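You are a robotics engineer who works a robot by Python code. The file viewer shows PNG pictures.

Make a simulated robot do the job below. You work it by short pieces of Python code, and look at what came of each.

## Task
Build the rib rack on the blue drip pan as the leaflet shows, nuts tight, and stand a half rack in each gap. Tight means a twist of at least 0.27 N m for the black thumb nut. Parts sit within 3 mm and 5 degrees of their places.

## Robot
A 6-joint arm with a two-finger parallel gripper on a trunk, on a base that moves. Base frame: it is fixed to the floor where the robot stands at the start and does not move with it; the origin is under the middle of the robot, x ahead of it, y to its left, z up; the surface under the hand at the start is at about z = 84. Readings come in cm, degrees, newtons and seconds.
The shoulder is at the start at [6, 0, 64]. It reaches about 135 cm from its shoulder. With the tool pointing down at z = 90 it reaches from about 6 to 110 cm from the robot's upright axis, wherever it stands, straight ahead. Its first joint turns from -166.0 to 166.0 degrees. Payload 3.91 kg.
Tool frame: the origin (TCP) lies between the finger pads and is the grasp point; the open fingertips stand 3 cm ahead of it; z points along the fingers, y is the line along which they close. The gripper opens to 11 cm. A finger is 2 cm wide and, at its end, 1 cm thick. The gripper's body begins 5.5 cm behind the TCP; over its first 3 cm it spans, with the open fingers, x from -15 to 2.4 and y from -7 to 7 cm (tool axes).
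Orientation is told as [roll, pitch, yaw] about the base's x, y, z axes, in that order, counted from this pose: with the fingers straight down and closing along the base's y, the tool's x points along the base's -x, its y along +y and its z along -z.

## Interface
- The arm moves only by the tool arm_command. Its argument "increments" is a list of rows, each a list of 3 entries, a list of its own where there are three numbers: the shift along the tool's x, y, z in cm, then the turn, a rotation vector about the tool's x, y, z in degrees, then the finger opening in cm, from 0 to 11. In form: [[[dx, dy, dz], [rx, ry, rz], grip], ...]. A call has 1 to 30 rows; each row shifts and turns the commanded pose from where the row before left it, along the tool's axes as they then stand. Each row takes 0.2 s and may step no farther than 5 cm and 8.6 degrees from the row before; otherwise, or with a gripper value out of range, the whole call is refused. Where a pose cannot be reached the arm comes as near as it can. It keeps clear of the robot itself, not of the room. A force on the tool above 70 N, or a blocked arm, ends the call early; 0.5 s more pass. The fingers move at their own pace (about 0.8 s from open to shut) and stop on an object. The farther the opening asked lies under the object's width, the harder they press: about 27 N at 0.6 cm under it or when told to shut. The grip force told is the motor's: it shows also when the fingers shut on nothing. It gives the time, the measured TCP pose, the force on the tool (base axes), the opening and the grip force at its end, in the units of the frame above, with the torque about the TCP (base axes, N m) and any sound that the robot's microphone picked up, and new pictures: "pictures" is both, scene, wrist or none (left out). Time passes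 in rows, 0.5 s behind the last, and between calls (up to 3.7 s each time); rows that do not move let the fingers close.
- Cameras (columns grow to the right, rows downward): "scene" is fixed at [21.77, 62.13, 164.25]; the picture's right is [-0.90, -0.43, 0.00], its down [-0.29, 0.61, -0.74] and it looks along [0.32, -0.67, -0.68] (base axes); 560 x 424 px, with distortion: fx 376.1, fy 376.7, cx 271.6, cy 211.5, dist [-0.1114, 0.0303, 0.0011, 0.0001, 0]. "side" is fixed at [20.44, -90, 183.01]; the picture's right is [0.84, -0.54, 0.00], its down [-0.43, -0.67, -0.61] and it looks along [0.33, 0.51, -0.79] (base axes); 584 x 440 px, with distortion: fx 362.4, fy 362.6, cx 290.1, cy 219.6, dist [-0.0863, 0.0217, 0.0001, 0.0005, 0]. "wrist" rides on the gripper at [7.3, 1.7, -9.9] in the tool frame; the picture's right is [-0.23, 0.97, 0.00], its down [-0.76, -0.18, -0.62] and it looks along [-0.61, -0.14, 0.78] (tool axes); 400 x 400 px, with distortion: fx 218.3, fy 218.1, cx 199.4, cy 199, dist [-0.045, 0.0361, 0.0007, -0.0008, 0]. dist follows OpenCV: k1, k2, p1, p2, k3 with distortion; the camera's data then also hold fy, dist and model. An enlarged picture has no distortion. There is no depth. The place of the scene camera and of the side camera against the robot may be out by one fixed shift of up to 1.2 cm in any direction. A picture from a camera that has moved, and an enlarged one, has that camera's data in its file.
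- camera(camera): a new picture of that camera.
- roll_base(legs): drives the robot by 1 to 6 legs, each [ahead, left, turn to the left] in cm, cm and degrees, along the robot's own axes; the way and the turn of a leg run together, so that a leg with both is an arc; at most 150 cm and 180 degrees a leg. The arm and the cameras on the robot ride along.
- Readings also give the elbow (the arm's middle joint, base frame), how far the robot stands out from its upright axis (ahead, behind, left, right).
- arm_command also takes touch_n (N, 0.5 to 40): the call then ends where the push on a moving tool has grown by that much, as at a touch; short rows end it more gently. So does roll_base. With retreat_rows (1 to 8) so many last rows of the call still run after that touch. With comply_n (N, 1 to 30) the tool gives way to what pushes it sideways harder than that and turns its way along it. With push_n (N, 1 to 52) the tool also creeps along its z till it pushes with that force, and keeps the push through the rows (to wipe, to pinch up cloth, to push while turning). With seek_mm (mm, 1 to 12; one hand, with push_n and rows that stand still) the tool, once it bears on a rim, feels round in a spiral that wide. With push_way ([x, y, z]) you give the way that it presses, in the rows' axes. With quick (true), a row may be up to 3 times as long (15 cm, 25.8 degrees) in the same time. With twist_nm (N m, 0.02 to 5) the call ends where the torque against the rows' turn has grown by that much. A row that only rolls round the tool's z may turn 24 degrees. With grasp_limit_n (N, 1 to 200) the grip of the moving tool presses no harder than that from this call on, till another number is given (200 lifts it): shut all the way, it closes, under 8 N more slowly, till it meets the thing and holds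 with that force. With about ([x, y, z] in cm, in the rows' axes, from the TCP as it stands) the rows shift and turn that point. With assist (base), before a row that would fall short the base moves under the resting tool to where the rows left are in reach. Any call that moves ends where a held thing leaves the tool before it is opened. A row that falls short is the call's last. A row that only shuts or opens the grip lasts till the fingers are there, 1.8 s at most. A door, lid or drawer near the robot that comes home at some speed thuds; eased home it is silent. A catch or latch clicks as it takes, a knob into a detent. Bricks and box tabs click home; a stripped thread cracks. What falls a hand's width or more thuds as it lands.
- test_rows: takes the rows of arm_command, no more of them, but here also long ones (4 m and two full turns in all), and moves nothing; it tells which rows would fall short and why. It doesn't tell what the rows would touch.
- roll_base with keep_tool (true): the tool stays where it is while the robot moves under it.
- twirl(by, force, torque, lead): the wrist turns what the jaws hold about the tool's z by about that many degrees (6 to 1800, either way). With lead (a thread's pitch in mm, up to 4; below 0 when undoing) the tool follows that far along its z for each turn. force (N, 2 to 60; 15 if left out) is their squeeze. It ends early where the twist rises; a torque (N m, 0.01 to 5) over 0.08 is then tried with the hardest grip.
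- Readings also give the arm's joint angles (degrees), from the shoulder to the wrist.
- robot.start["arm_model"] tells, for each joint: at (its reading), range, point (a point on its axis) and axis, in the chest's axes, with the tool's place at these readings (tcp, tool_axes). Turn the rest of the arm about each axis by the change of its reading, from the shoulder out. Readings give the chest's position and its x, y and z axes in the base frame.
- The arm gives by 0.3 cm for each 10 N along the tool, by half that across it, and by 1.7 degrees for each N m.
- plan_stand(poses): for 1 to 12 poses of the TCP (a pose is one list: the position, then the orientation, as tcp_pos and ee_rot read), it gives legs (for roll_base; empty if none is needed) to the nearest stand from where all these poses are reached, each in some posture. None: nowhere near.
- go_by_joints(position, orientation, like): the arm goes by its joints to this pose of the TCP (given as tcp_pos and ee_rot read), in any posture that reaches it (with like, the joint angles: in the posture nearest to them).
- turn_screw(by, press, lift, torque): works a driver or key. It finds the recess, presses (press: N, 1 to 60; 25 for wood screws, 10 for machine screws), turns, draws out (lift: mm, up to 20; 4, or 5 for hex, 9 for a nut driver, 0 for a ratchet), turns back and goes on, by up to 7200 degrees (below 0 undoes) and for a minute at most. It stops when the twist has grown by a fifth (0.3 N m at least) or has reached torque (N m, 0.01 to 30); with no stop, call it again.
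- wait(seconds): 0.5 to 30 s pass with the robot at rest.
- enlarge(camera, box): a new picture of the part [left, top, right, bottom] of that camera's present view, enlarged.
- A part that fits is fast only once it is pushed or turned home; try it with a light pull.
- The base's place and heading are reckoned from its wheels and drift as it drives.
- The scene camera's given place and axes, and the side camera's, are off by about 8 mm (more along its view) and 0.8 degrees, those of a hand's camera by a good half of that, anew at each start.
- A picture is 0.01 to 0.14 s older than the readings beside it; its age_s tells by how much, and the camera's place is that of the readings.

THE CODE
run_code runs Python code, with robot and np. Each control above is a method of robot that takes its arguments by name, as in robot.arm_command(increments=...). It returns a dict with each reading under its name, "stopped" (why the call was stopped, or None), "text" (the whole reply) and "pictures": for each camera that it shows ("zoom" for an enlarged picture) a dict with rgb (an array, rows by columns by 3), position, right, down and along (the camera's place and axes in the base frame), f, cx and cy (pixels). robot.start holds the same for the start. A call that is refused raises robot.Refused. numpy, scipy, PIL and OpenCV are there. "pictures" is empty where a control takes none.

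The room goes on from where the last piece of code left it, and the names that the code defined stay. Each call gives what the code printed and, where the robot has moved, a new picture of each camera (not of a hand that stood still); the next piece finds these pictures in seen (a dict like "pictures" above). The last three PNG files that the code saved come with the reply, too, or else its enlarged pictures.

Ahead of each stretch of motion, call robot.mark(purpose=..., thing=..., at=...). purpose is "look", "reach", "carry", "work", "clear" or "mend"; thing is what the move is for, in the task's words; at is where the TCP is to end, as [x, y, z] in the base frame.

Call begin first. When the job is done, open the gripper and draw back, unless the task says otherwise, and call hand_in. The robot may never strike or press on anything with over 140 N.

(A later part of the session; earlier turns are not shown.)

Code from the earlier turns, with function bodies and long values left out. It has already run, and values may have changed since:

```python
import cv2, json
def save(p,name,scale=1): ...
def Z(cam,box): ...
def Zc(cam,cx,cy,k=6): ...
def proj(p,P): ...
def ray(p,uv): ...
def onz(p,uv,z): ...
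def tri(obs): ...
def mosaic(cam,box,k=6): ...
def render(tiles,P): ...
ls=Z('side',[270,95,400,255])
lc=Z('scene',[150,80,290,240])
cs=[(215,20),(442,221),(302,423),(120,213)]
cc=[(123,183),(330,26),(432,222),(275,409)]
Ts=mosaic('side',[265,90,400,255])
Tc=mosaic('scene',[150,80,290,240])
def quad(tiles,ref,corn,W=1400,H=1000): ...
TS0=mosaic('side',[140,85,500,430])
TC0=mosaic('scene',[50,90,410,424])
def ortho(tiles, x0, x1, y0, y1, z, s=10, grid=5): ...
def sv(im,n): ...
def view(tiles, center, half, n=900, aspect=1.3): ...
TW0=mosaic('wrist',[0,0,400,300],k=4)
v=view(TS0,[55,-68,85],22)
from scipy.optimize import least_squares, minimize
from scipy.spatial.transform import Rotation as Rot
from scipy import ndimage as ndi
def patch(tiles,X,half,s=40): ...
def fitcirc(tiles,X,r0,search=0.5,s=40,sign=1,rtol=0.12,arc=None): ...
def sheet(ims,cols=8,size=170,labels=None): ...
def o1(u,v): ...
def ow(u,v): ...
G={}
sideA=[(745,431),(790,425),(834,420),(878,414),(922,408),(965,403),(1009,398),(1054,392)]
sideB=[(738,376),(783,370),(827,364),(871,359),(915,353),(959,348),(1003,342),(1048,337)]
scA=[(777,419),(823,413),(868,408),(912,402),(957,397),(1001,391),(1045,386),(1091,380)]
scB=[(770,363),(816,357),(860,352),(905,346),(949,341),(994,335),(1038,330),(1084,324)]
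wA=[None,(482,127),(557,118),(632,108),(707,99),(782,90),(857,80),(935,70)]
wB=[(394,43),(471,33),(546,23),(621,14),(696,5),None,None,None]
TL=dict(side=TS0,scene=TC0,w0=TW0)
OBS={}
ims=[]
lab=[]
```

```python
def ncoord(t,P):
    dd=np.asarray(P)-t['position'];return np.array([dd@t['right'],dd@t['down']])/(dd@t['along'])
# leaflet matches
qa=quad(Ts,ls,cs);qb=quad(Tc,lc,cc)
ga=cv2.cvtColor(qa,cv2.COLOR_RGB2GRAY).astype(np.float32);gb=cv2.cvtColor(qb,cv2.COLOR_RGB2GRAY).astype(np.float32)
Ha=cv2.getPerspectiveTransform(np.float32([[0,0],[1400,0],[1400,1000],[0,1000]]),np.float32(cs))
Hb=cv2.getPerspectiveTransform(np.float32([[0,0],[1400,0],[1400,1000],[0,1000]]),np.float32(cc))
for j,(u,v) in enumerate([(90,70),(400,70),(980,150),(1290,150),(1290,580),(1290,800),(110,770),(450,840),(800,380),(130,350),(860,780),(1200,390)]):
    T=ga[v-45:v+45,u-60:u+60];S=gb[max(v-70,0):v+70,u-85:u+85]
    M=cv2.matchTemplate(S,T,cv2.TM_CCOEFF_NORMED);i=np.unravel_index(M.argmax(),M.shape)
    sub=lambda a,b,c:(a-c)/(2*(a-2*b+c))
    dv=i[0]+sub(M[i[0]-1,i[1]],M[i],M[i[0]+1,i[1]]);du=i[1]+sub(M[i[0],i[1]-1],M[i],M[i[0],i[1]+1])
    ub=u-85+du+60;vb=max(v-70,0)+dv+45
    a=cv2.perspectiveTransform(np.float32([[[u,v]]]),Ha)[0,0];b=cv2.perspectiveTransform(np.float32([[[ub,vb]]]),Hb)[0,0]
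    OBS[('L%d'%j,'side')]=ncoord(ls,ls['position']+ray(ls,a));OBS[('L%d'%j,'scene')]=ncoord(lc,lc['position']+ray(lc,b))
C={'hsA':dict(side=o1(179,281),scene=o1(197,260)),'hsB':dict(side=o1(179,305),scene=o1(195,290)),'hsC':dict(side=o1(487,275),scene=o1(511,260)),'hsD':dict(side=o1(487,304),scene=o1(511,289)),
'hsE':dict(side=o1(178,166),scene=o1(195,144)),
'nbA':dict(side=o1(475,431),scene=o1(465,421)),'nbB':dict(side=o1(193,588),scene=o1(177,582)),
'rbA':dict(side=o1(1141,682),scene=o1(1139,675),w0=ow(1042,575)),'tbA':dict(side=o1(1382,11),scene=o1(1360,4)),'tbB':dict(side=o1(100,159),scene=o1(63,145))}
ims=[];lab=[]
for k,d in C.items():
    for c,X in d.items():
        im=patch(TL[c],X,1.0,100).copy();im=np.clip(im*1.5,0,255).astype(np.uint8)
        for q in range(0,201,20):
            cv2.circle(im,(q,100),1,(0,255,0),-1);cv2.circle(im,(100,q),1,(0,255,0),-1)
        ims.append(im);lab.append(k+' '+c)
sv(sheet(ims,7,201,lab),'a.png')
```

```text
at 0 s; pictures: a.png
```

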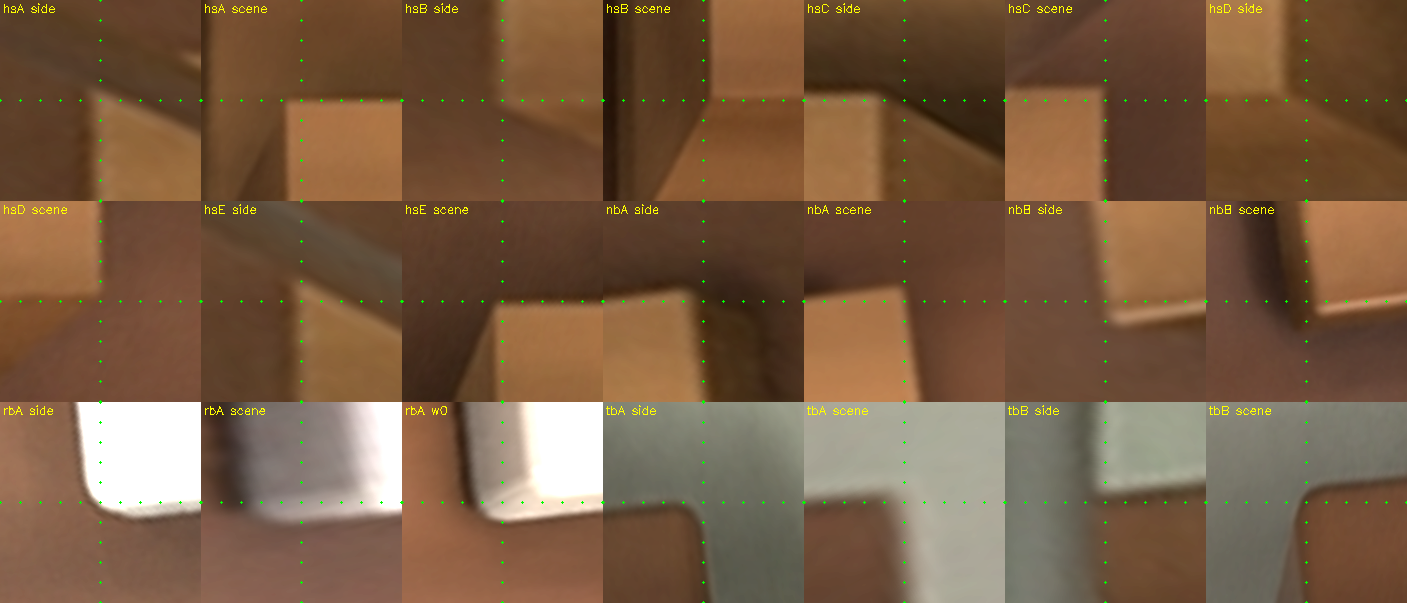

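```python
off={'hsA':((-8,-10),(-13,1)),'hsB':((-5,5),(9,-3)),'hsC':((-23,-7),(-2,-12)),'hsD':((-20,-7),(1,-9)),'hsE':((-8,-19),(-7,3)),'nbA':((-12,-12),(-2,-15)),'nbB':((5,23),(12,14)),'tbA':((-3,-1),(-6,-10)),'tbB':((-8,-11),(-6,-13))}
for k,o in off.items():
    for c,(du,dv) in zip(('side','scene'),o):
        OBS[(k,c)]=ncoord(TL[c][0],C[k][c]+np.array([-dv,-du,0])/100)
def camR(t):
    M=np.stack([t['right'],t['down'],t['along']],1);U,_,Vt=np.linalg.svd(M);return U@Vt
VIEWS={c:(TL[c][0]['position'].copy(),camR(TL[c][0])) for c in TL}
CAL=dict(side=np.zeros(6),scene=np.zeros(6),wrist=np.zeros(6))
def corr(pos,R,q): return pos+R@q[:3], R@Rot.from_rotvec(np.radians(q[3:])).as_matrix()
LEVEL={'rail':['%s%d'%(a,i) for a in 'AB' for i in range(8)],'nut':['n0','n1','n2','n3'],'col':['colRF','colRN','colLF','colLN'],'lug':['lugRF','lugRN','lugLF','lugLN'],'hs':['hsA','hsB','hsC','hsD','hsE'],'nb':['nbA','nbB'],'tb':['tbA','tbB']}
TOOLOBS=[]  # (point name in tool frame, fixed camera or 'wrist', tool pos, tool R, ncoord)
PT={}
def BA(verbose=True,vp=0.03,vr=0.04,extra=None):
    names=sorted({k for k,c in OBS});wv=[c for c in VIEWS if c not in('side','scene')]
    for k in names:
        if k not in PT:
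            ob=[(c,o) for (kk,c),o in OBS.items() if kk==k]
            A=np.zeros((3,3));b=np.zeros(3)
            for c,o in ob:
                p,R=corr(*VIEWS[c],CAL[c if c in CAL else 'wrist']);d=R@np.r_[o,1];d/=np.linalg.norm(d);M=np.eye(3)-np.outer(d,d);A+=M;b+=M@p
            A[2,2]+=1e-4;b[2]+=85e-4
            PT[k]=np.linalg.solve(A,b)
    keys=list(OBS);ix=np.array([names.index(k) for k,c in keys]);oo=np.array([OBS[k] for k in keys]);cl=['side','scene']+wv;ic=np.array([cl.index(c) for k,c in keys])
    sig=np.array([0.07 if k[:2] in('tb',) else 0.04 if k[:2] in ('hs','nb') else 0.025 for k,c in keys])
    nv=len(wv)
    def un(x): return dict(side=x[:6],scene=x[6:12],wrist=x[12:18]),x[18:21],x[21:21+6*nv].reshape(-1,6),x[21+6*nv:].reshape(-1,3)
    def f(x,full=False):
        cal,sh,dv,P=un(x);ps=[];Rs=[]
        for j,c in enumerate(cl):
            p,R=corr(*VIEWS[c],cal[c] if j<2 else cal['wrist']+dv[j-2]);ps.append(p);Rs.append(R)
        ps=np.array(ps);Rs=np.array(Rs)
        d=np.einsum('nji,nj->ni',Rs[ic],P[ix]-ps[ic]);e=(d[:,:2]/d[:,2:]-oo)*d[:,2:]**2/np.linalg.norm(d,axis=1)[:,None]
        if full:return e
        r=[(e/sig[:,None]).ravel()]
        for c in('side','scene'):
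            r+= [(cal[c][:3]-VIEWS[c][1].T@sh)/[.5,.5,.8],cal[c][3:]/.6]
        r+=[sh/.6,cal['wrist'][:3]/.35,cal['wrist'][3:]/.4,(dv/([vp]*3+[vr]*3)).ravel()]
        for g in LEVEL.values():
            z=np.array([P[names.index(k),2] for k in g if k in names])
            if len(z): r.append((z-z.mean())/0.03)
        if extra: r.append(extra(cal,{k:P[i] for i,k in enumerate(names)}))
        return np.concatenate(r)
    x0=np.r_[CAL['side'],CAL['scene'],CAL['wrist'],0,0,0,np.zeros(6*nv),np.array([PT[k] for k in names]).ravel()]
    o=least_squares(f,x0,loss='soft_l1',f_scale=2.0,max_nfev=40)
    cal,sh,dv,P=un(o.x);CAL.update({k:v.copy() for k,v in cal.items()})
    for k,p in zip(names,P):PT[k]=p.copy()
    global DV;DV={c:dv[j] for j,c in enumerate(wv)}
    e=f(o.x,True)
    if verbose:
        cov=np.linalg.inv(o.jac.T@o.jac);sd=np.sqrt(np.diag(cov))
        print(CAL,'shift',sh);print('sd wrist',sd[12:18],'sd pt',sd[21+6*nv:].reshape(-1,3)[names.index('colRF')])
        for j,c in enumerate(cl):print(c,'rms %.3f'%np.sqrt((e[ic==j]**2).mean()),(dv[j-2] if j>1 else ''))
        print('worst',[(keys[i],round(float(np.linalg.norm(e[i])),3)) for i in np.argsort(-np.linalg.norm(e,axis=1))[:6]])
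BA()
for k in PT: print(k,PT[k])
```

```text
{'side': array([ 1.76, -0.87, -0.7 ,  0.28, -0.06,  0.22]), 'scene': array([-0.85, -0.91,  1.68,  0.42,  0.22,  0.23]), 'wrist': array([ 0.09, -0.35, -0.12,  0.19,  0.23,  0.14])} shift [ 1.21 -0.5   0.31]
sd wrist [0.33 0.38 0.33 0.16 0.18 0.18] sd pt [0.41 0.35 0.42]
side rms 0.014 
scene rms 0.017 
w0 rms 0.003 [ 0. -0. -0.  0.  0.  0.]
worst [(('hsA', 'scene'), 0.135), (('hsA', 'side'), 0.102), (('tbB', 'scene'), 0.075), (('tbA', 'side'), 0.056), (('tbB', 'side'), 0.051), (('tbA', 'scene'), 0.046)]
A0 [ 58.02 -21.16  86.54]
A1 [ 58.55 -25.62  86.54]
A2 [ 59.06 -29.92  86.54]
A3 [ 59.58 -34.23  86.54]
A4 [ 60.1  -38.53  86.54]
A5 [ 60.61 -42.84  86.54]
A6 [ 61.13 -47.15  86.53]
A7 [ 61.66 -51.6   86.54]
B0 [ 63.42 -20.51  86.54]
B1 [ 63.96 -24.96  86.54]
B2 [ 64.47 -29.27  86.54]
B3 [ 64.99 -33.58  86.54]
B4 [ 65.5  -37.88  86.54]
B5 [ 66.02 -42.19  86.54]
B6 [ 66.53 -46.49  86.53]
B7 [ 67.06 -50.95  86.53]
L0 [ 84.85  -5.32 108.65]
L1 [ 84.77 -14.71 108.66]
L10 [ 74.04 -28.49  90.27]
L11 [ 79.84 -38.74 100.43]
L2 [ 83.45 -32.16 106.62]
L3 [ 83.38 -41.45 106.64]
L4 [ 76.97 -41.45  95.52]
L5 [ 73.67 -41.44  89.81]
L6 [74.32 -5.73 90.43]
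L7 [ 73.2  -16.06  88.65]
L8 [ 80.06 -26.73 100.67]
L9 [ 80.64  -6.45 101.37]
colLF [45.68 -8.16 85.35]
colLN [34.65 -9.38 85.35]
colRF [ 48.98 -38.66  85.34]
colRN [ 37.96 -39.86  85.35]
hsA [73.12 34.6  86.6 ]
hsB [70.49 34.56 86.6 ]
hsC [73.4   4.34 86.59]
hsD [70.57  4.33 86.59]
hsE [84.37 34.63 86.6 ]
lugLF [43.12 -3.19 86.75]
lugLN [36.1  -3.97 86.75]
lugRF [ 47.54 -44.08  86.75]
lugRN [ 40.52 -44.85  86.75]
n0 [55.96 11.72 86.08]
n1 [55.75 17.69 86.08]
n2 [50.07  8.98 86.08]
n3 [48.83 19.27 86.08]
nbA [58.93  7.49 84.51]
nbB [42.95 35.79 84.51]
tbA [100.96 -83.52  83.52]
tbB [87.   46.64 83.51]
at 0 s; pictures: none, as the robot has not moved
```

```python
R0=np.diag([-1.,1,-1])
def RPY(rpy): return Rot.from_euler('xyz',rpy,degrees=True).as_matrix()@R0
def toRPY(R): return Rot.from_matrix(R@R0).as_euler('xyz',degrees=True)
def fix(t,c):
    t=dict(t);p,R=corr(t['position'],camR(t),CAL[c]);t.update(position=p,right=R[:,0],down=R[:,1],along=R[:,2]);return t
def fixs(ts,c): return [fix(t,c) for t in ts]
st=robot.start;p0=np.array(st['tcp_pos']);Rt0=RPY(st['ee_rot'])
w=st['pictures']['wrist'];print(Rt0.T@(w['position']-p0));print(np.round(Rt0.T@camR(w),4).tolist())
def mark(v,P,col=(0,255,0),r=2):
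    for q in np.atleast_2d(proj(v,P)): cv2.circle(v['rgb'],(int(round(q[0])),int(round(q[1]))),r,col,-1)
ims=[]
for c,ts,cc_ in(('side',TS0,'side'),('scene',TC0+mosaic('scene',[370,80,430,170]),'scene'),('w0',TW0,'wrist')):
    for sy in(1,-1):
        v=view(fixs(ts,cc_),p0+Rt0@[0,sy*6,1.5],3.0,n=450,aspect=1)
        mark(v,[p0+Rt0@[x,sy*y,z] for x in(-1,1) for y in(5.5,6.5) for z in(3,)]);mark(v,[p0+Rt0@[x,sy*5.5,0] for x in(-1,1)],(255,0,0))
        ims.append(v['rgb'])
sv(sheet([ims[i] for i in(0,2,4,1,3,5)],3,450),'a.png')
```

```text
[  7.43   1.7  -10.09]
[[-0.2285, -0.7618, -0.6062], [0.9735, -0.1794, -0.1416], [-0.0009, -0.6225, 0.7826]]
at 0 s; pictures: a.png
```

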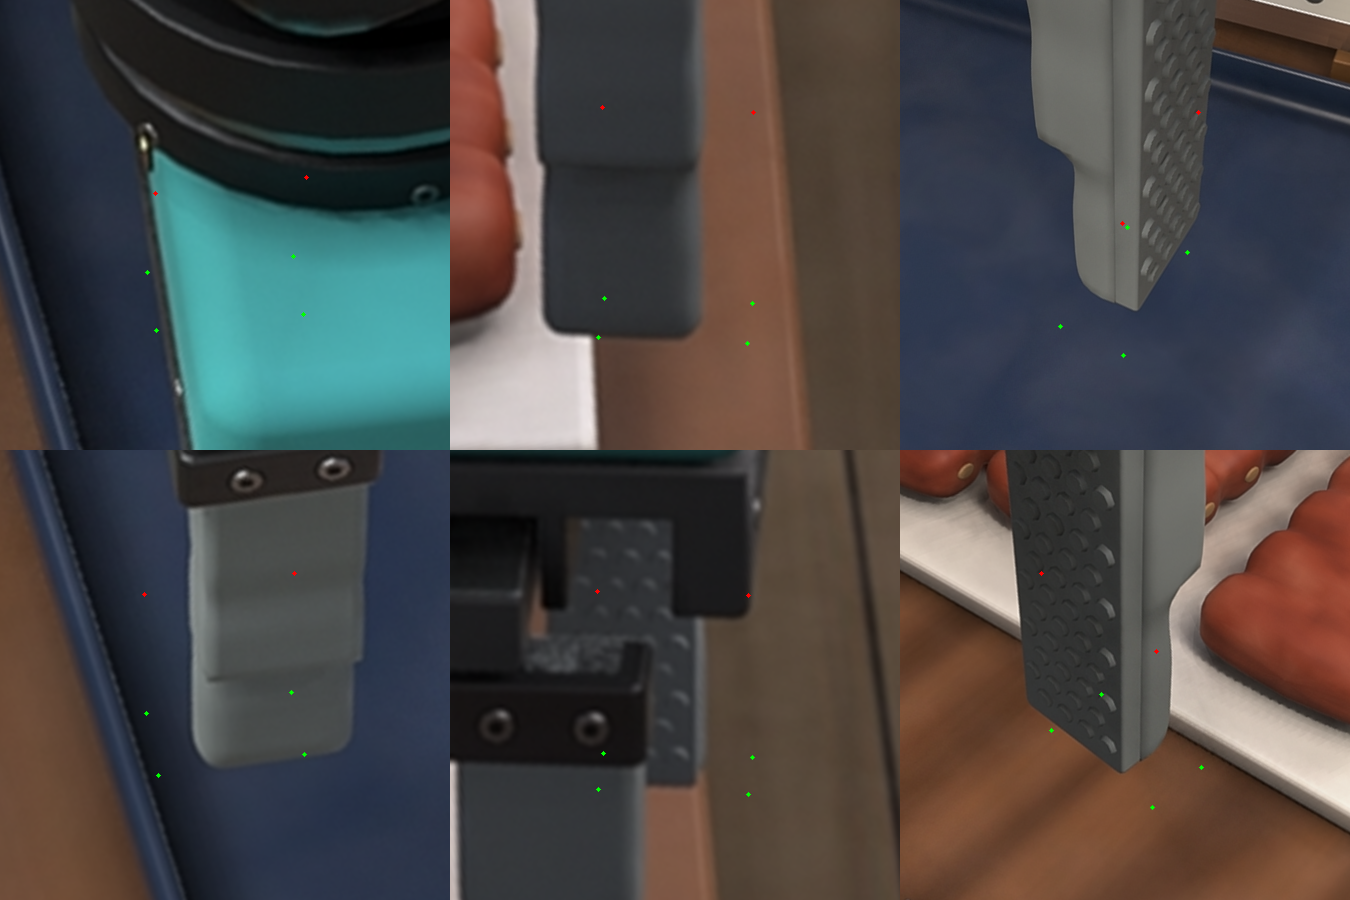

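```python
FT=[]  # (cam, tool point, tool pos, tool R, nominal cam pos, nominal cam R, ncoord, sigma)
def addFT(c,tiles,sy,uv,pt,sig=0.05):
    v=view(fixs(tiles[:1],c),p0+Rt0@[0,sy*6,1.5],3.0,n=450,aspect=1)
    t=fix(tiles[0],c);FT.append((c,np.array(pt,float),p0,Rt0,tiles[0]['position'],camR(tiles[0]),ncoord(t,t['position']+ray(v,uv)),sig))
L=[]
for a in [('wrist',TW0,1,(236,310),(1,5.5,3)),('wrist',TW0,1,(299,215),(-1,5.5,3)),('wrist',TW0,-1,(222,322),(1,-5.5,3)),('wrist',TW0,-1,(127,250),(-1,-5.5,3)),('scene',TC0,-1,(250,333),(1,-5.5,3))]:
    addFT(*a,sig=0.08)
def exFT(cal,P):
    r=[]
    for c,pt,p,R,cp,cR,o,sg in FT:
        q,Q=corr(cp,cR,cal[c]);d=Q.T@(p+R@pt-q);r.append((d[:2]/d[2]-o)*d[2]/sg)
    return np.concatenate(r)
BA(extra=exFT);print(exFT(CAL,PT))
for k in ['A0','A7','B0','B7','colLF','colRF','colLN','colRN','tbA']:print(k,PT[k])
from scipy.spatial.transform import Slerp
S=dict(r=robot.start,grip=11.0);LOG=[]
def pose(): return np.array(S['r']['tcp_pos'],float),RPY(S['r']['ee_rot'])
def Rz(y): return RPY([0,0,y])
def upd(r,quiet=False):
    S['r']=r;LOG.append({k:v for k,v in r.items() if k!='pictures'})
    if not quiet:
        extra=[l for l in r['text'].split('\n') if not l.startswith(('time','tcp_pos','ee_rot','wrist_force','torque','finger_gap','grasp_force','joint angles','elbow','robot x','stands out','chest'))]
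        print('t',r['time'],'p',r['tcp_pos'],'rot',r['ee_rot'],'F',r['wrist_force'],'T',r['torque'],'gap',r['finger_gap'],r['grasp_force'],'j',r['joint angles'],'stop',r['stopped'],extra)
    return r
def torows(poses,p,R):
    rows=[]
    for q,Q,g in poses:
        rows.append([[float(x) for x in R.T@(q-p)],[float(x) for x in np.degrees(Rot.from_matrix(R.T@Q).as_rotvec())],float(np.clip(g,0,11))]);p,R=q,Q
    return rows
def plan(wps,v=4.6,w=8.2,blend=4.0,acc=2.0,start=None,g0=None):
    """wps: list of (pos,R or None,grip or None); rounded corners, eased ends"""
    p,R=start if start else pose();g=S['grip'] if g0 is None else g0
    P=[p];Rs=[R];Gs=[g]
    for wp in wps:
        P.append(np.array(wp[0],float));Rs.append(wp[1] if len(wp)>1 and wp[1] is not None else Rs[-1]);Gs.append(wp[2] if len(wp)>2 and wp[2] is not None else Gs[-1])
    n=len(P)-1;rot=Rot.from_matrix(np.array(Rs));ang=np.degrees((rot[:-1].inv()*rot[1:]).magnitude())
    Ls=np.maximum(np.maximum(np.linalg.norm(np.diff(P,axis=0),axis=1),ang*v/w),1e-3);cum=np.r_[0,np.cumsum(Ls)];sl=Slerp(cum,rot);P=np.array(P)
    def lin(s):
        s=float(np.clip(s,0,cum[-1]));return np.array([np.interp(s,cum,P[:,k]) for k in range(3)]),sl(s)
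    bl=[0]+[min(blend if np.isscalar(blend) else blend[i-1],Ls[i-1]*(.9 if i==1 else .5),Ls[i]*(.9 if i==n-1 else .5)) for i in range(1,n)]
    def at(s):
        for i in range(1,n):
            b=bl[i]
            if b>0 and abs(s-cum[i])<b:
                t=(s-cum[i]+b)/(2*b);(a,ra),(m,rm),(c,rc)=lin(cum[i]-b),lin(cum[i]),lin(cum[i]+b)
                return (1-t)**2*a+2*t*(1-t)*m+t*t*c, rm*Rot.from_rotvec((1-t)**2*(rm.inv()*ra).as_rotvec()+t*t*(rm.inv()*rc).as_rotvec())
        return lin(s)
    N=1
    while True:
        k=np.arange(N)+.5;sp=np.minimum(1,np.minimum(k,N-k)/acc)*v
        if sp.sum()>=cum[-1]:break
        N+=1
    ss=np.cumsum(sp)*cum[-1]/sp.sum();out=[]
    for s in ss:
        q,Q=at(s);out.append((q,Q.as_matrix(),float(np.interp(s,cum,Gs))))
    return torows(out,p,R),out
def go(wps,test=False,v=4.6,w=8.2,blend=4.0,acc=2.0,grip=None,quiet=False,**kw):
    rows,out=plan(wps,v,w,blend,acc)
    if grip is not None:
        for r_ in rows:r_[2]=float(grip)
    if test:
        print(len(rows),'rows');
        if len(rows)>30:
            k=int(np.ceil(len(out)/30));sub=out[::-1][::k][::-1];rows=torows(sub,*pose())
        print(robot.test_rows(increments=rows)['text']);return
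    for i in range(0,len(rows),30):
        r=upd(robot.arm_command(increments=rows[i:i+30],**kw),quiet);S['grip']=rows[i:i+30][-1][2]
        if r['stopped']:break
    return r
def hold(g,n=1,**kw):
    S['grip']=g;return upd(robot.arm_command(increments=[[[0,0,0],[0,0,0],float(g)]]*n,**kw))
def yawof(a,b):
    d=np.asarray(b)-np.asarray(a);return np.degrees(np.arctan2(d[1],d[0]))
cA=(PT['A0']+PT['A7'])/2;yA=yawof(PT['A0'],PT['A7']);print(cA,yA)
go([([cA[0],cA[1],98],Rz(yA),3.8)],test=True)
```

```text
{'side': array([ 1.21, -0.44, -0.45,  0.27, -0.05,  0.25]), 'scene': array([-0.24, -0.72,  2.04,  0.41,  0.25,  0.25]), 'wrist': array([-0.08, -0.93, -0.23,  0.18,  0.22,  0.17])} shift [ 0.7  -0.56  0.14]
sd wrist [0.06 0.06 0.09 0.15 0.16 0.16] sd pt [0.15 0.1  0.18]
side rms 0.014 
scene rms 0.017 
w0 rms 0.004 [-0.   -0.   -0.01  0.   -0.    0.  ]
worst [(('hsA', 'scene'), 0.135), (('hsA', 'side'), 0.102), (('tbB', 'scene'), 0.072), (('tbA', 'side'), 0.056), (('tbB', 'side'), 0.049), (('tbA', 'scene'), 0.045)]
[-0.74 -0.38 -0.17  0.28  0.43 -0.33  0.77  0.4   0.76 -0.28]
A0 [ 57.34 -21.28  86.41]
A7 [ 60.95 -51.61  86.4 ]
B0 [ 62.73 -20.63  86.41]
B7 [ 66.34 -50.97  86.4 ]
colLF [45.06 -8.33 85.22]
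colRF [ 48.33 -38.71  85.21]
colLN [34.06 -9.53 85.22]
colRN [ 37.35 -39.9   85.22]
tbA [100.1  -83.44  83.39]
[ 59.15 -36.44  86.4 ] -83.21414603851501
13 rows
every row is in reach
at 0 s; pictures: scene, wrist, side
```

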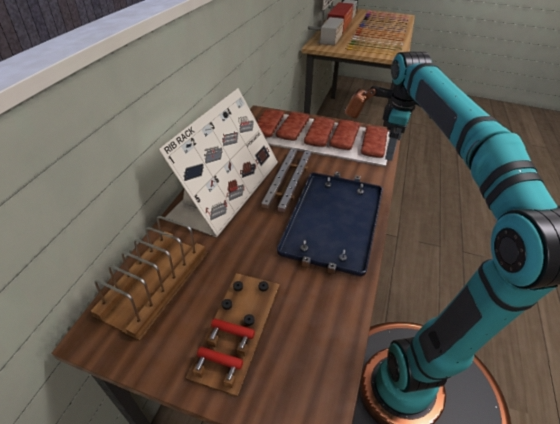

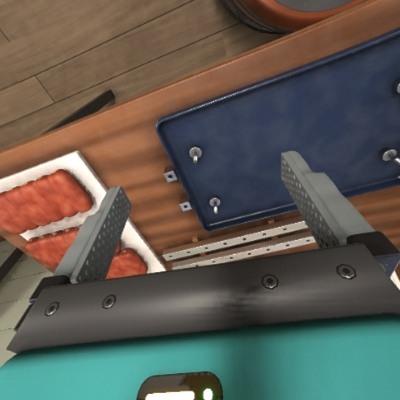

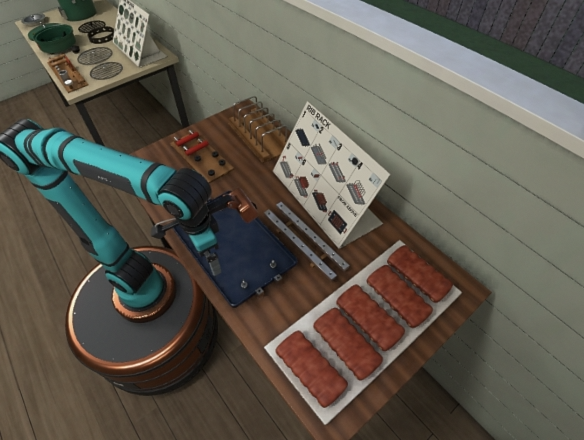

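```python
Th=mosaic('scene',[335,40,450,170])
hs=view(fixs(TS0,'side'),p0+[2,0,10],16,n=700,aspect=1);hc=view(fixs(Th,'scene'),p0+[2,0,10],16,n=700,aspect=1)
for v in(hs,hc):
    for x in range(-15,16,5):
        for z in range(0,-26,-5): mark(v,[p0+Rt0@[x,0,z]],(0,255,0) if x else (255,255,0),2)
sv(np.hstack([hs['rgb'],hc['rgb']]),'a.png')
v=view(fixs(TC0,'scene'),[50,-70,85],13,n=600,aspect=2.2);sv(v['rgb'],'b.png')
v=view(fixs(TW0,'wrist'),[48,-68,85],12,n=800,aspect=1.3);sv(v['rgb'],'c.png')
```

```text
at 0 s; pictures: a.png, b.png, c.png
```

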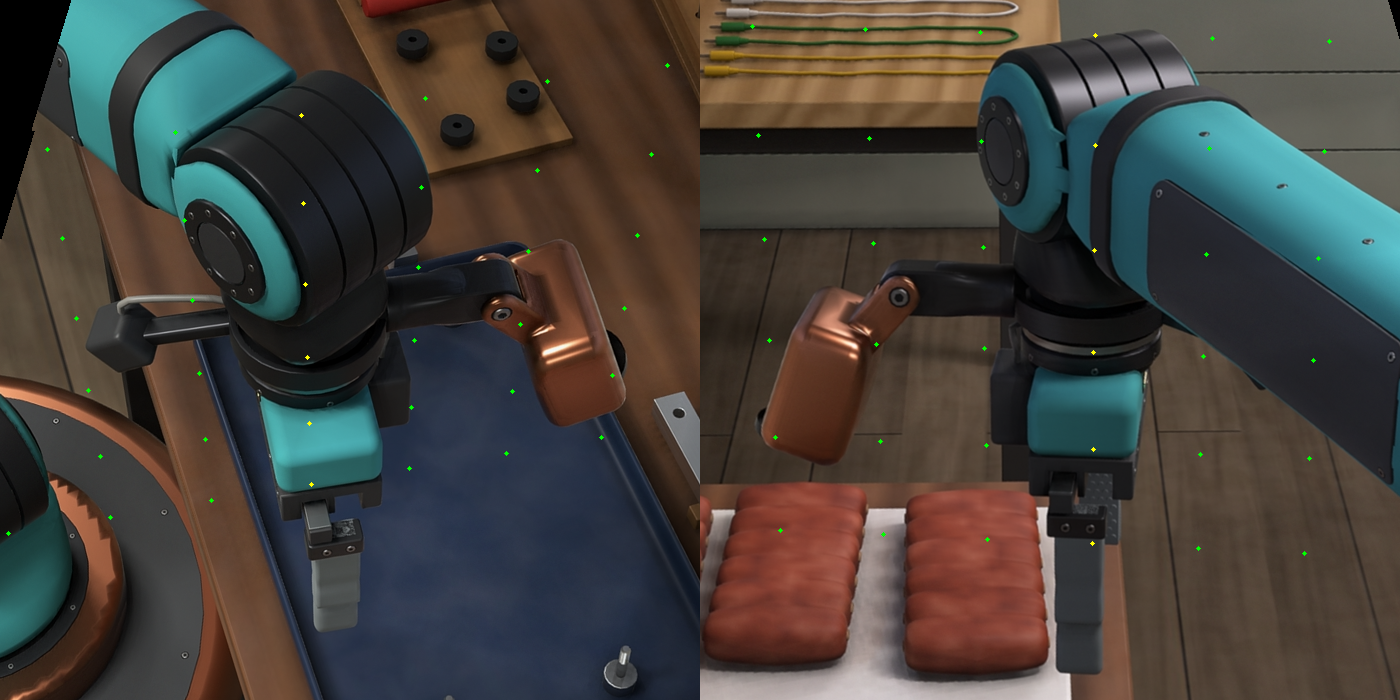

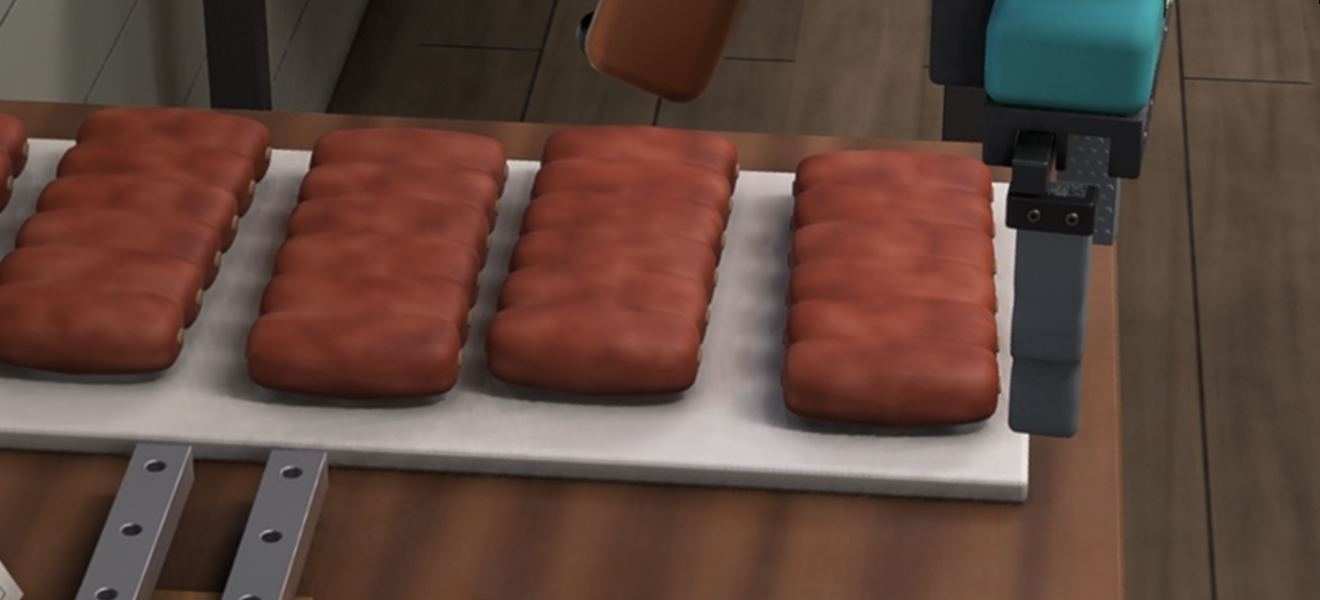

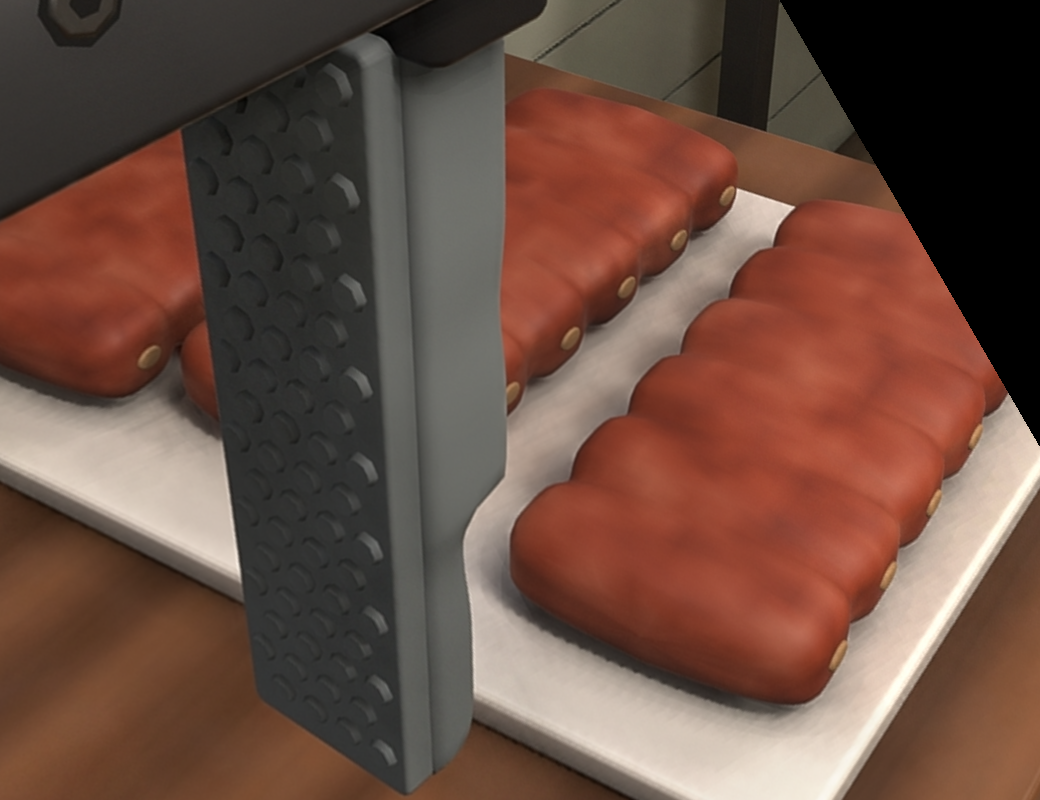

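```python
robot.mark(purpose='reach',thing='first rail',at=[float(cA[0]),float(cA[1]),88.0])
r=go([([cA[0],cA[1],96],Rz(yA),3.8)])
def wr():
    w=robot.camera(camera='wrist')['pictures']['wrist'];p,R=pose()
    print('cam in tool',R.T@(w['position']-p),np.round(R.T@camR(w),4).tolist());return w
w=wr()
```

```text
t 4.5 p [59.11, -36.41, 96.12] rot [0.0, 0.0, -83.4] F [0.7, -0.3, -0.1] T [-0.01, -0.02, -0.01] gap 3.77 0.1 j [34.5, 4.6, 0.0, 96.2, -0.1, 79.0, 49.0] stop None ["joints allow a turn about the tool's z of: [120.0, -220.0]"]
cam in tool [  7.34   1.7  -10.01] [[-0.2278, -0.7606, -0.6079], [0.9737, -0.1767, -0.1438], [0.002, -0.6247, 0.7809]]
at 4 s; pictures: scene, wrist, side
```

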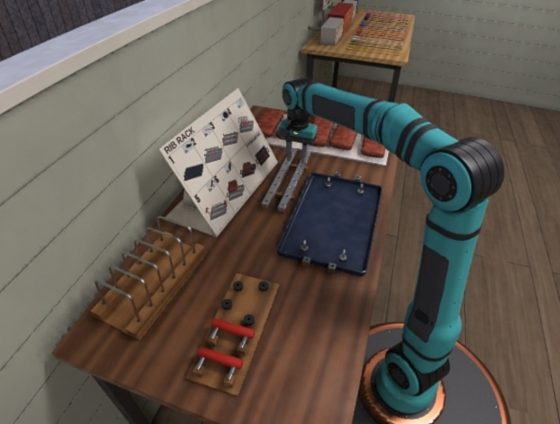

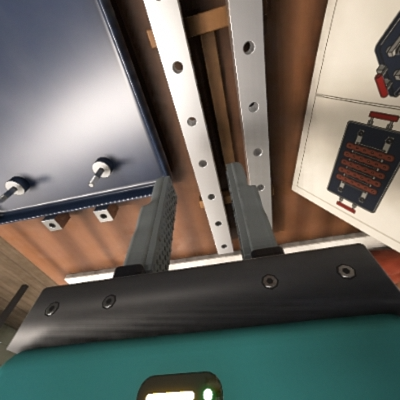

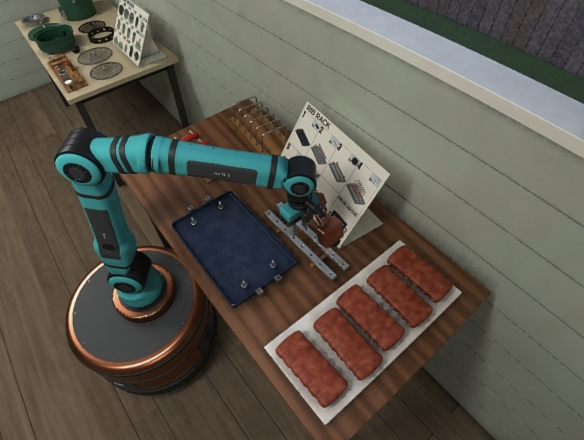

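```python
def addview(name,keys,cam='wrist',k=4,show=True,search=0.3):
    """measure known round features from present view"""
    base=robot.camera(camera=cam)['pictures'][cam];fb=fix(base,cam);ims=[];lab=[];H_,W_=base['rgb'].shape[:2]
    if cam=='wrist':VIEWS[name]=(base['position'].copy(),camR(base))
    for kk in keys:
        uv=proj(fb,PT[kk])
        if not(8<uv[0]<W_-8 and 8<uv[1]<H_-8):continue
        t=fix(Zc(cam,uv[0],uv[1],k if cam=='wrist' else 6),cam)
        if kk[0]=='n': P,r,sc,im=fitcirc([t],PT[kk],0.31,search,rtol=.04)
        elif kk[:3]=='col': P,r,sc,im=fitcirc([t],PT[kk],1.0,search,sign=-1,rtol=.04)
        else: P,r,sc,im=fitcirc([t],PT[kk],0.39,search,rtol=.04)
        OBS[(kk,name)]=ncoord(t,P);ims.append(im);lab.append('%s %.2f %.2f'%(kk,r,sc));print(kk,P-PT[kk],round(sc,2))
    return ims,lab
i1,l1=addview('w1',['A2','A3','A4','A5','A6','A7','B2','B3','B4','B5','colRF','colRN','lugRF','lugRN'],search=.5)
i2,l2=addview('side',['colLF','colLN','lugLF','lugLN'],cam='side')
sv(sheet(i1+i2,9,150,l1+l2),'a.png')
p1,Rt1=pose()
tc=mosaic('scene',[270,110,330,175]);v=view(fixs(tc,'scene'),p1+[0,0,-1],4.5,n=700,aspect=1)
mark(v,[p1+Rt1@[x,sy*y,z] for sy in(1,-1) for x in(-1,1) for y in(1.885,2.885) for z in(3,)]);
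tw=mosaic('wrist',[120,140,290,280]);v2=view(fixs(tw,'wrist'),p1+[0,0,-1],4.5,n=700,aspect=1)
mark(v2,[p1+Rt1@[x,sy*y,z] for sy in(1,-1) for x in(-1,1) for y in(1.885,) for z in(3,)]);
sv(np.hstack([v['rgb'],v2['rgb']]),'b.png')
```

```text
A2 [-0.31 -0.22  0.  ] 1.49
A3 [-0.3  -0.23  0.  ] 1.38
A4 [-0.3  -0.25  0.  ] 1.13
A5 [-0.29 -0.27  0.  ] 1.28
A6 [-0.29 -0.3   0.  ] 1.29
A7 [-0.28 -0.33  0.  ] 1.23
B2 [-0.26 -0.23  0.  ] 1.07
B3 [-0.27 -0.23  0.  ] 0.98
B4 [-0.28 -0.24  0.  ] 0.81
B5 [-0.25 -0.26  0.  ] 0.96
colRF [-0.3  -0.23  0.  ] 1.06
colRN [-0.34 -0.24  0.  ] 1.01
lugRF [-0.33 -0.28  0.  ] 1.39
lugRN [-0.36 -0.28  0.  ] 1.29
colLF [ 0.02 -0.04  0.  ] 0.95
colLN [ 0.03 -0.02  0.  ] 0.92
lugLF [0.01 0.01 0.  ] 0.98
lugLN [0.   0.01 0.  ] 1.0
at 4 s; pictures: a.png, b.png
```

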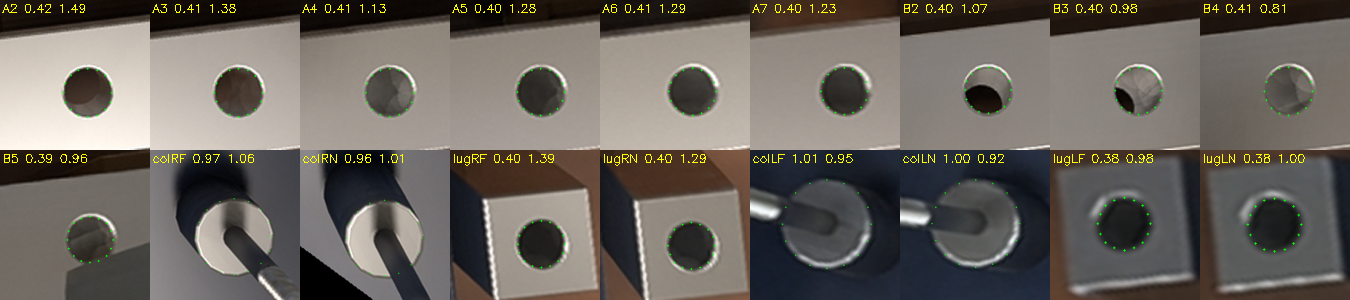

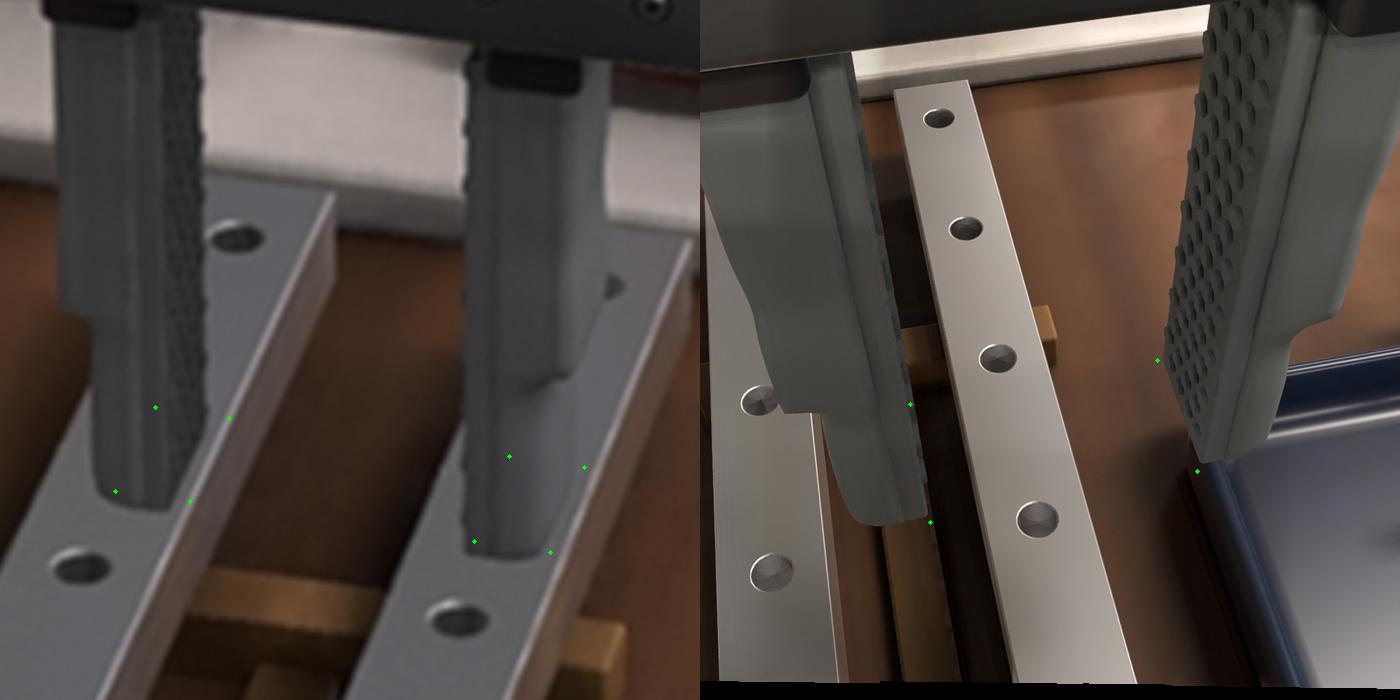

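```python
# nominal camera in the tool frame (mean of readings and the given figures)
CT_p=np.array([7.33,1.70,-9.94]);CT_R=Rot.from_matrix([Rt0.T@camR(robot.start['pictures']['wrist']),Rt1.T@camR(w)]).mean().as_matrix()
def toolfromcam(cp,cR):
    R=cR@CT_R.T;return cp-R@CT_p,R
tp0=toolfromcam(*VIEWS['w0']);tp1=toolfromcam(*VIEWS['w1'])
FT=[(c,pt*[1,5.56/5.5,1],tp0[0],tp0[1],cp,cR,o,0.05) for c,pt,p,R,cp,cR,o,sg in FT[:5]]
def addFT2(c,tiles,v,uv,pt,tp,sig=.05):
    t=fix(tiles[0],c);FT.append((c,np.array(pt,float),tp[0],tp[1],tiles[0]['position'],camR(tiles[0]),ncoord(t,t['position']+ray(v,uv)),sig))
h=1.885+.06
addFT2('scene',tc,v,(167,510),(1,h,3),tp1);addFT2('scene',tc,v,(205,428),(-1,h,3),tp1);addFT2('scene',tc,v,(467,554),(1,-h,3),tp1)
addFT2('wrist',tw,v2,(227,517),(1,h,3),tp1);addFT2('wrist',tw,v2,(503,461),(1,-h,3),tp1);addFT2('wrist',tw,v2,(465,356),(-1,-h,3),tp1)
OBS.pop(('B5','w1'))
BA(extra=exFT,vp=.05,vr=.07);print(exFT(CAL,PT))
for k in ['A0','A7','B0','B7','colLF','colRF','colLN','colRN','tbA']:print(k,PT[k])
print(tp0[0],toRPY(tp0[1]),tp1[0],toRPY(tp1[1]))
```

```text
{'side': array([ 0.96, -0.48, -0.4 ,  0.27, -0.01,  0.32]), 'scene': array([-0.12, -0.87,  2.22,  0.44,  0.31,  0.33]), 'wrist': array([-0.05, -0.94, -0.47,  0.16,  0.13,  0.23])} shift [ 0.58 -0.55  0.21]
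sd wrist [0.04 0.03 0.05 0.1  0.1  0.1 ] sd pt [0.03 0.05 0.05]
side rms 0.013 
scene rms 0.017 
w0 rms 0.005 [-0.01  0.01 -0.01 -0.02  0.    0.01]
w1 rms 0.005 [ 0.01 -0.01  0.    0.02 -0.    0.01]
worst [(('hsA', 'scene'), 0.135), (('hsA', 'side'), 0.102), (('tbB', 'scene'), 0.074), (('tbB', 'side'), 0.051), (('tbA', 'scene'), 0.047), (('tbA', 'side'), 0.047)]
[-0.66 -0.65  0.3   0.3  -0.3  -0.26  0.22  0.74  0.17  0.14  0.29  0.38  0.55 -0.15 -1.33 -0.64 -0.84  0.18  0.3  -0.73  0.89  0.23]
A0 [ 57.13 -21.34  86.72]
A7 [ 60.68 -51.58  86.71]
B0 [ 62.49 -20.71  86.71]
B7 [ 66.05 -50.95  86.71]
colLF [44.91 -8.42 85.51]
colRF [ 48.12 -38.7   85.51]
colLN [33.96 -9.6  85.51]
colRN [ 37.17 -39.87  85.52]
tbA [ 99.63 -83.36  83.74]
[ 29.88 -37.54 108.36] [0.1  0.16 0.08] [ 59.09 -36.41  96.2 ] [ -0.1   -0.06 -83.38]
at 4 s; pictures: none, as the robot has not moved
```

```python
def pose():
    if S.get('pr') is not S['r']:
        w=robot.camera(camera='wrist')['pictures']['wrist'];S['pose']=toolfromcam(w['position'],camR(w));S['pr']=S['r']
    return S['pose'][0].copy(),S['pose'][1].copy()
def pp():
    p,R=pose();print('pose',p,toRPY(R))
ims=[]
for k in['colLN','colRN','colRF']:
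    for ts,c in((TC0,'scene'),(TS0,'side')):
        v=view(fixs(ts,c),PT[k]+[0,0,1.2],3,n=400,aspect=.6)
        mark(v,[PT[k]+[0,0,z] for z in(0,1,2,3)],r=1);ims.append(v['rgb'])
sv(np.hstack(ims),'a.png')
cA=(PT['A0']+PT['A7'])/2;yA=yawof(PT['A0'],PT['A7'])
go([([cA[0],cA[1],88.2],Rz(yA),3.6)],v=3);pp()
hold(0);pp()
```

```text
t 6.0 p [58.84, -36.57, 88.22] rot [-0.2, 0.2, -83.5] F [-0.3, 0.0, 0.8] T [-0.03, 0.0, -0.01] gap 3.62 0.1 j [34.7, 5.9, 0.0, 103.1, 0.1, 71.0, 48.6] stop None ["joints allow a turn about the tool's z of: [120.0, -220.0]"]
pose [ 58.85 -36.62  88.23] [ -0.15   0.2  -83.27]
t 6.6 p [58.84, -36.57, 88.23] rot [0.3, 0.0, -83.5] F [1.0, 0.2, -0.1] T [-0.06, 0.01, 0.04] gap 2.18 26.8 j [34.8, 5.8, 0.0, 103.2, 0.4, 70.6, 48.4] stop None ['mean force: [-0.1, 0.12, -0.35]', "joints allow a turn about the tool's z of: [120.0, -220.0]"]
pose [ 58.86 -36.61  88.17] [  0.35   0.12 -83.3 ]
at 7 s; pictures: scene, wrist, side, a.png
```

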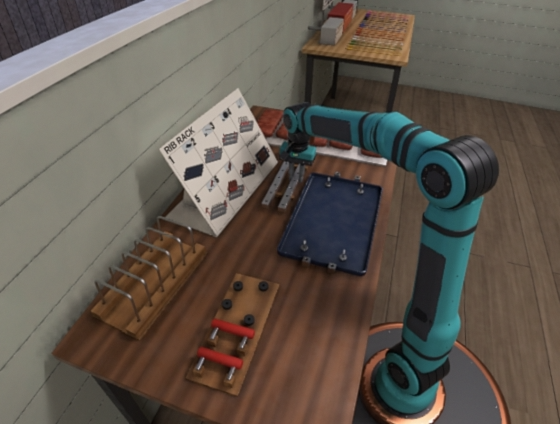

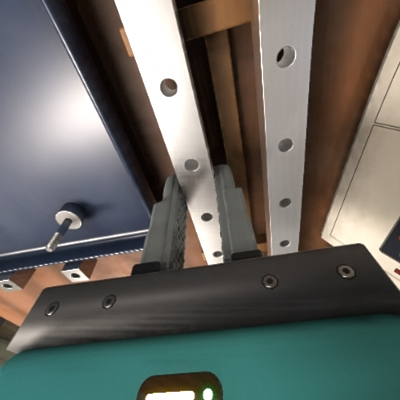

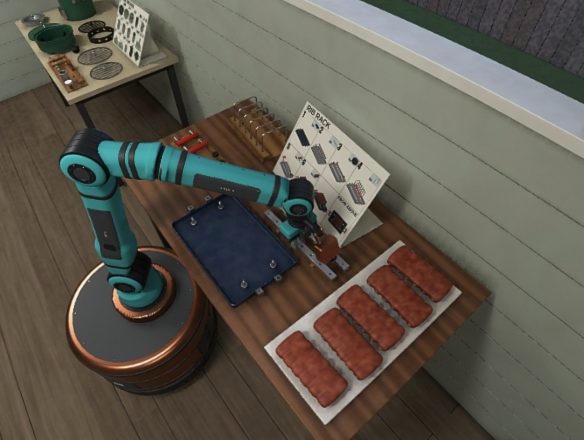

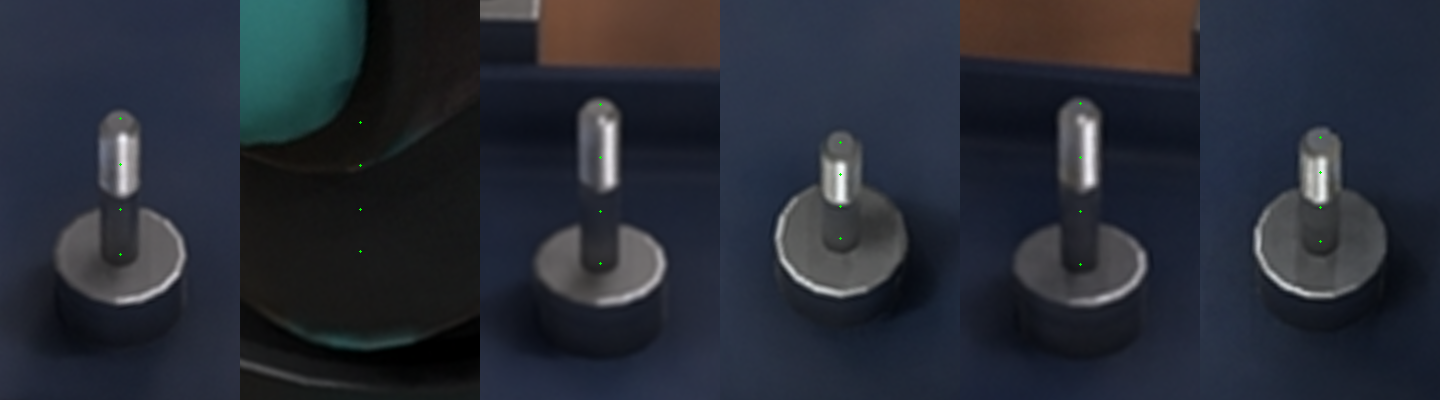

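```python
p,R=pose()
def frame(c,yaw): return np.array(c,float),Rot.from_euler('z',yaw,degrees=True).as_matrix()
def intool(c,Q):
    p,R=pose();return R.T@(c-p),R.T@Q
def toolfor(c,Q,held):
    R=Q@held[1].T;return c-R@held[0],R
RAIL=np.array([[x,0,0] for x in(-15.225,-10.75,-6.45,-2.15,2.15,6.45,10.75,15.225)])
held=intool(*frame(cA,yA));held[0][1]=0;print(held[0])
cN=(PT['colLN']+PT['colRN'])/2;yN=yawof(PT['colLN'],PT['colRN'])
q,Q=toolfor(*frame(cN+[0,0,3+1.6+0.7],yN),held);print(q,toRPY(Q))
robot.mark(purpose='carry',thing='first rail onto the near studs',at=[float(q[0]),float(q[1]),float(q[2]-3.7)])
go([(p+[0,0,6.3],R,0),([q[0],q[1],p[2]+6.3],Q,0),(q,Q,0)],v=3.6,blend=[3,1.8]);pp()
```

```text
[0.14 0.   1.46]
[ 35.57 -24.88  92.27] [  0.35   0.12 -83.94]
t 9.9 p [35.42, -24.67, 92.13] rot [0.0, -0.2, -83.9] F [0.6, -0.7, -3.1] T [-0.01, -0.02, -0.02] gap 2.18 26.9 j [40.0, -20.1, 0.0, 123.9, 0.0, 76.1, 44.0] stop None ["joints allow a turn about the tool's z of: [120.0, -210.0]"]
pose [ 35.38 -24.57  92.  ] [  0.13  -0.05 -84.  ]
at 10 s; pictures: scene, wrist, side
```

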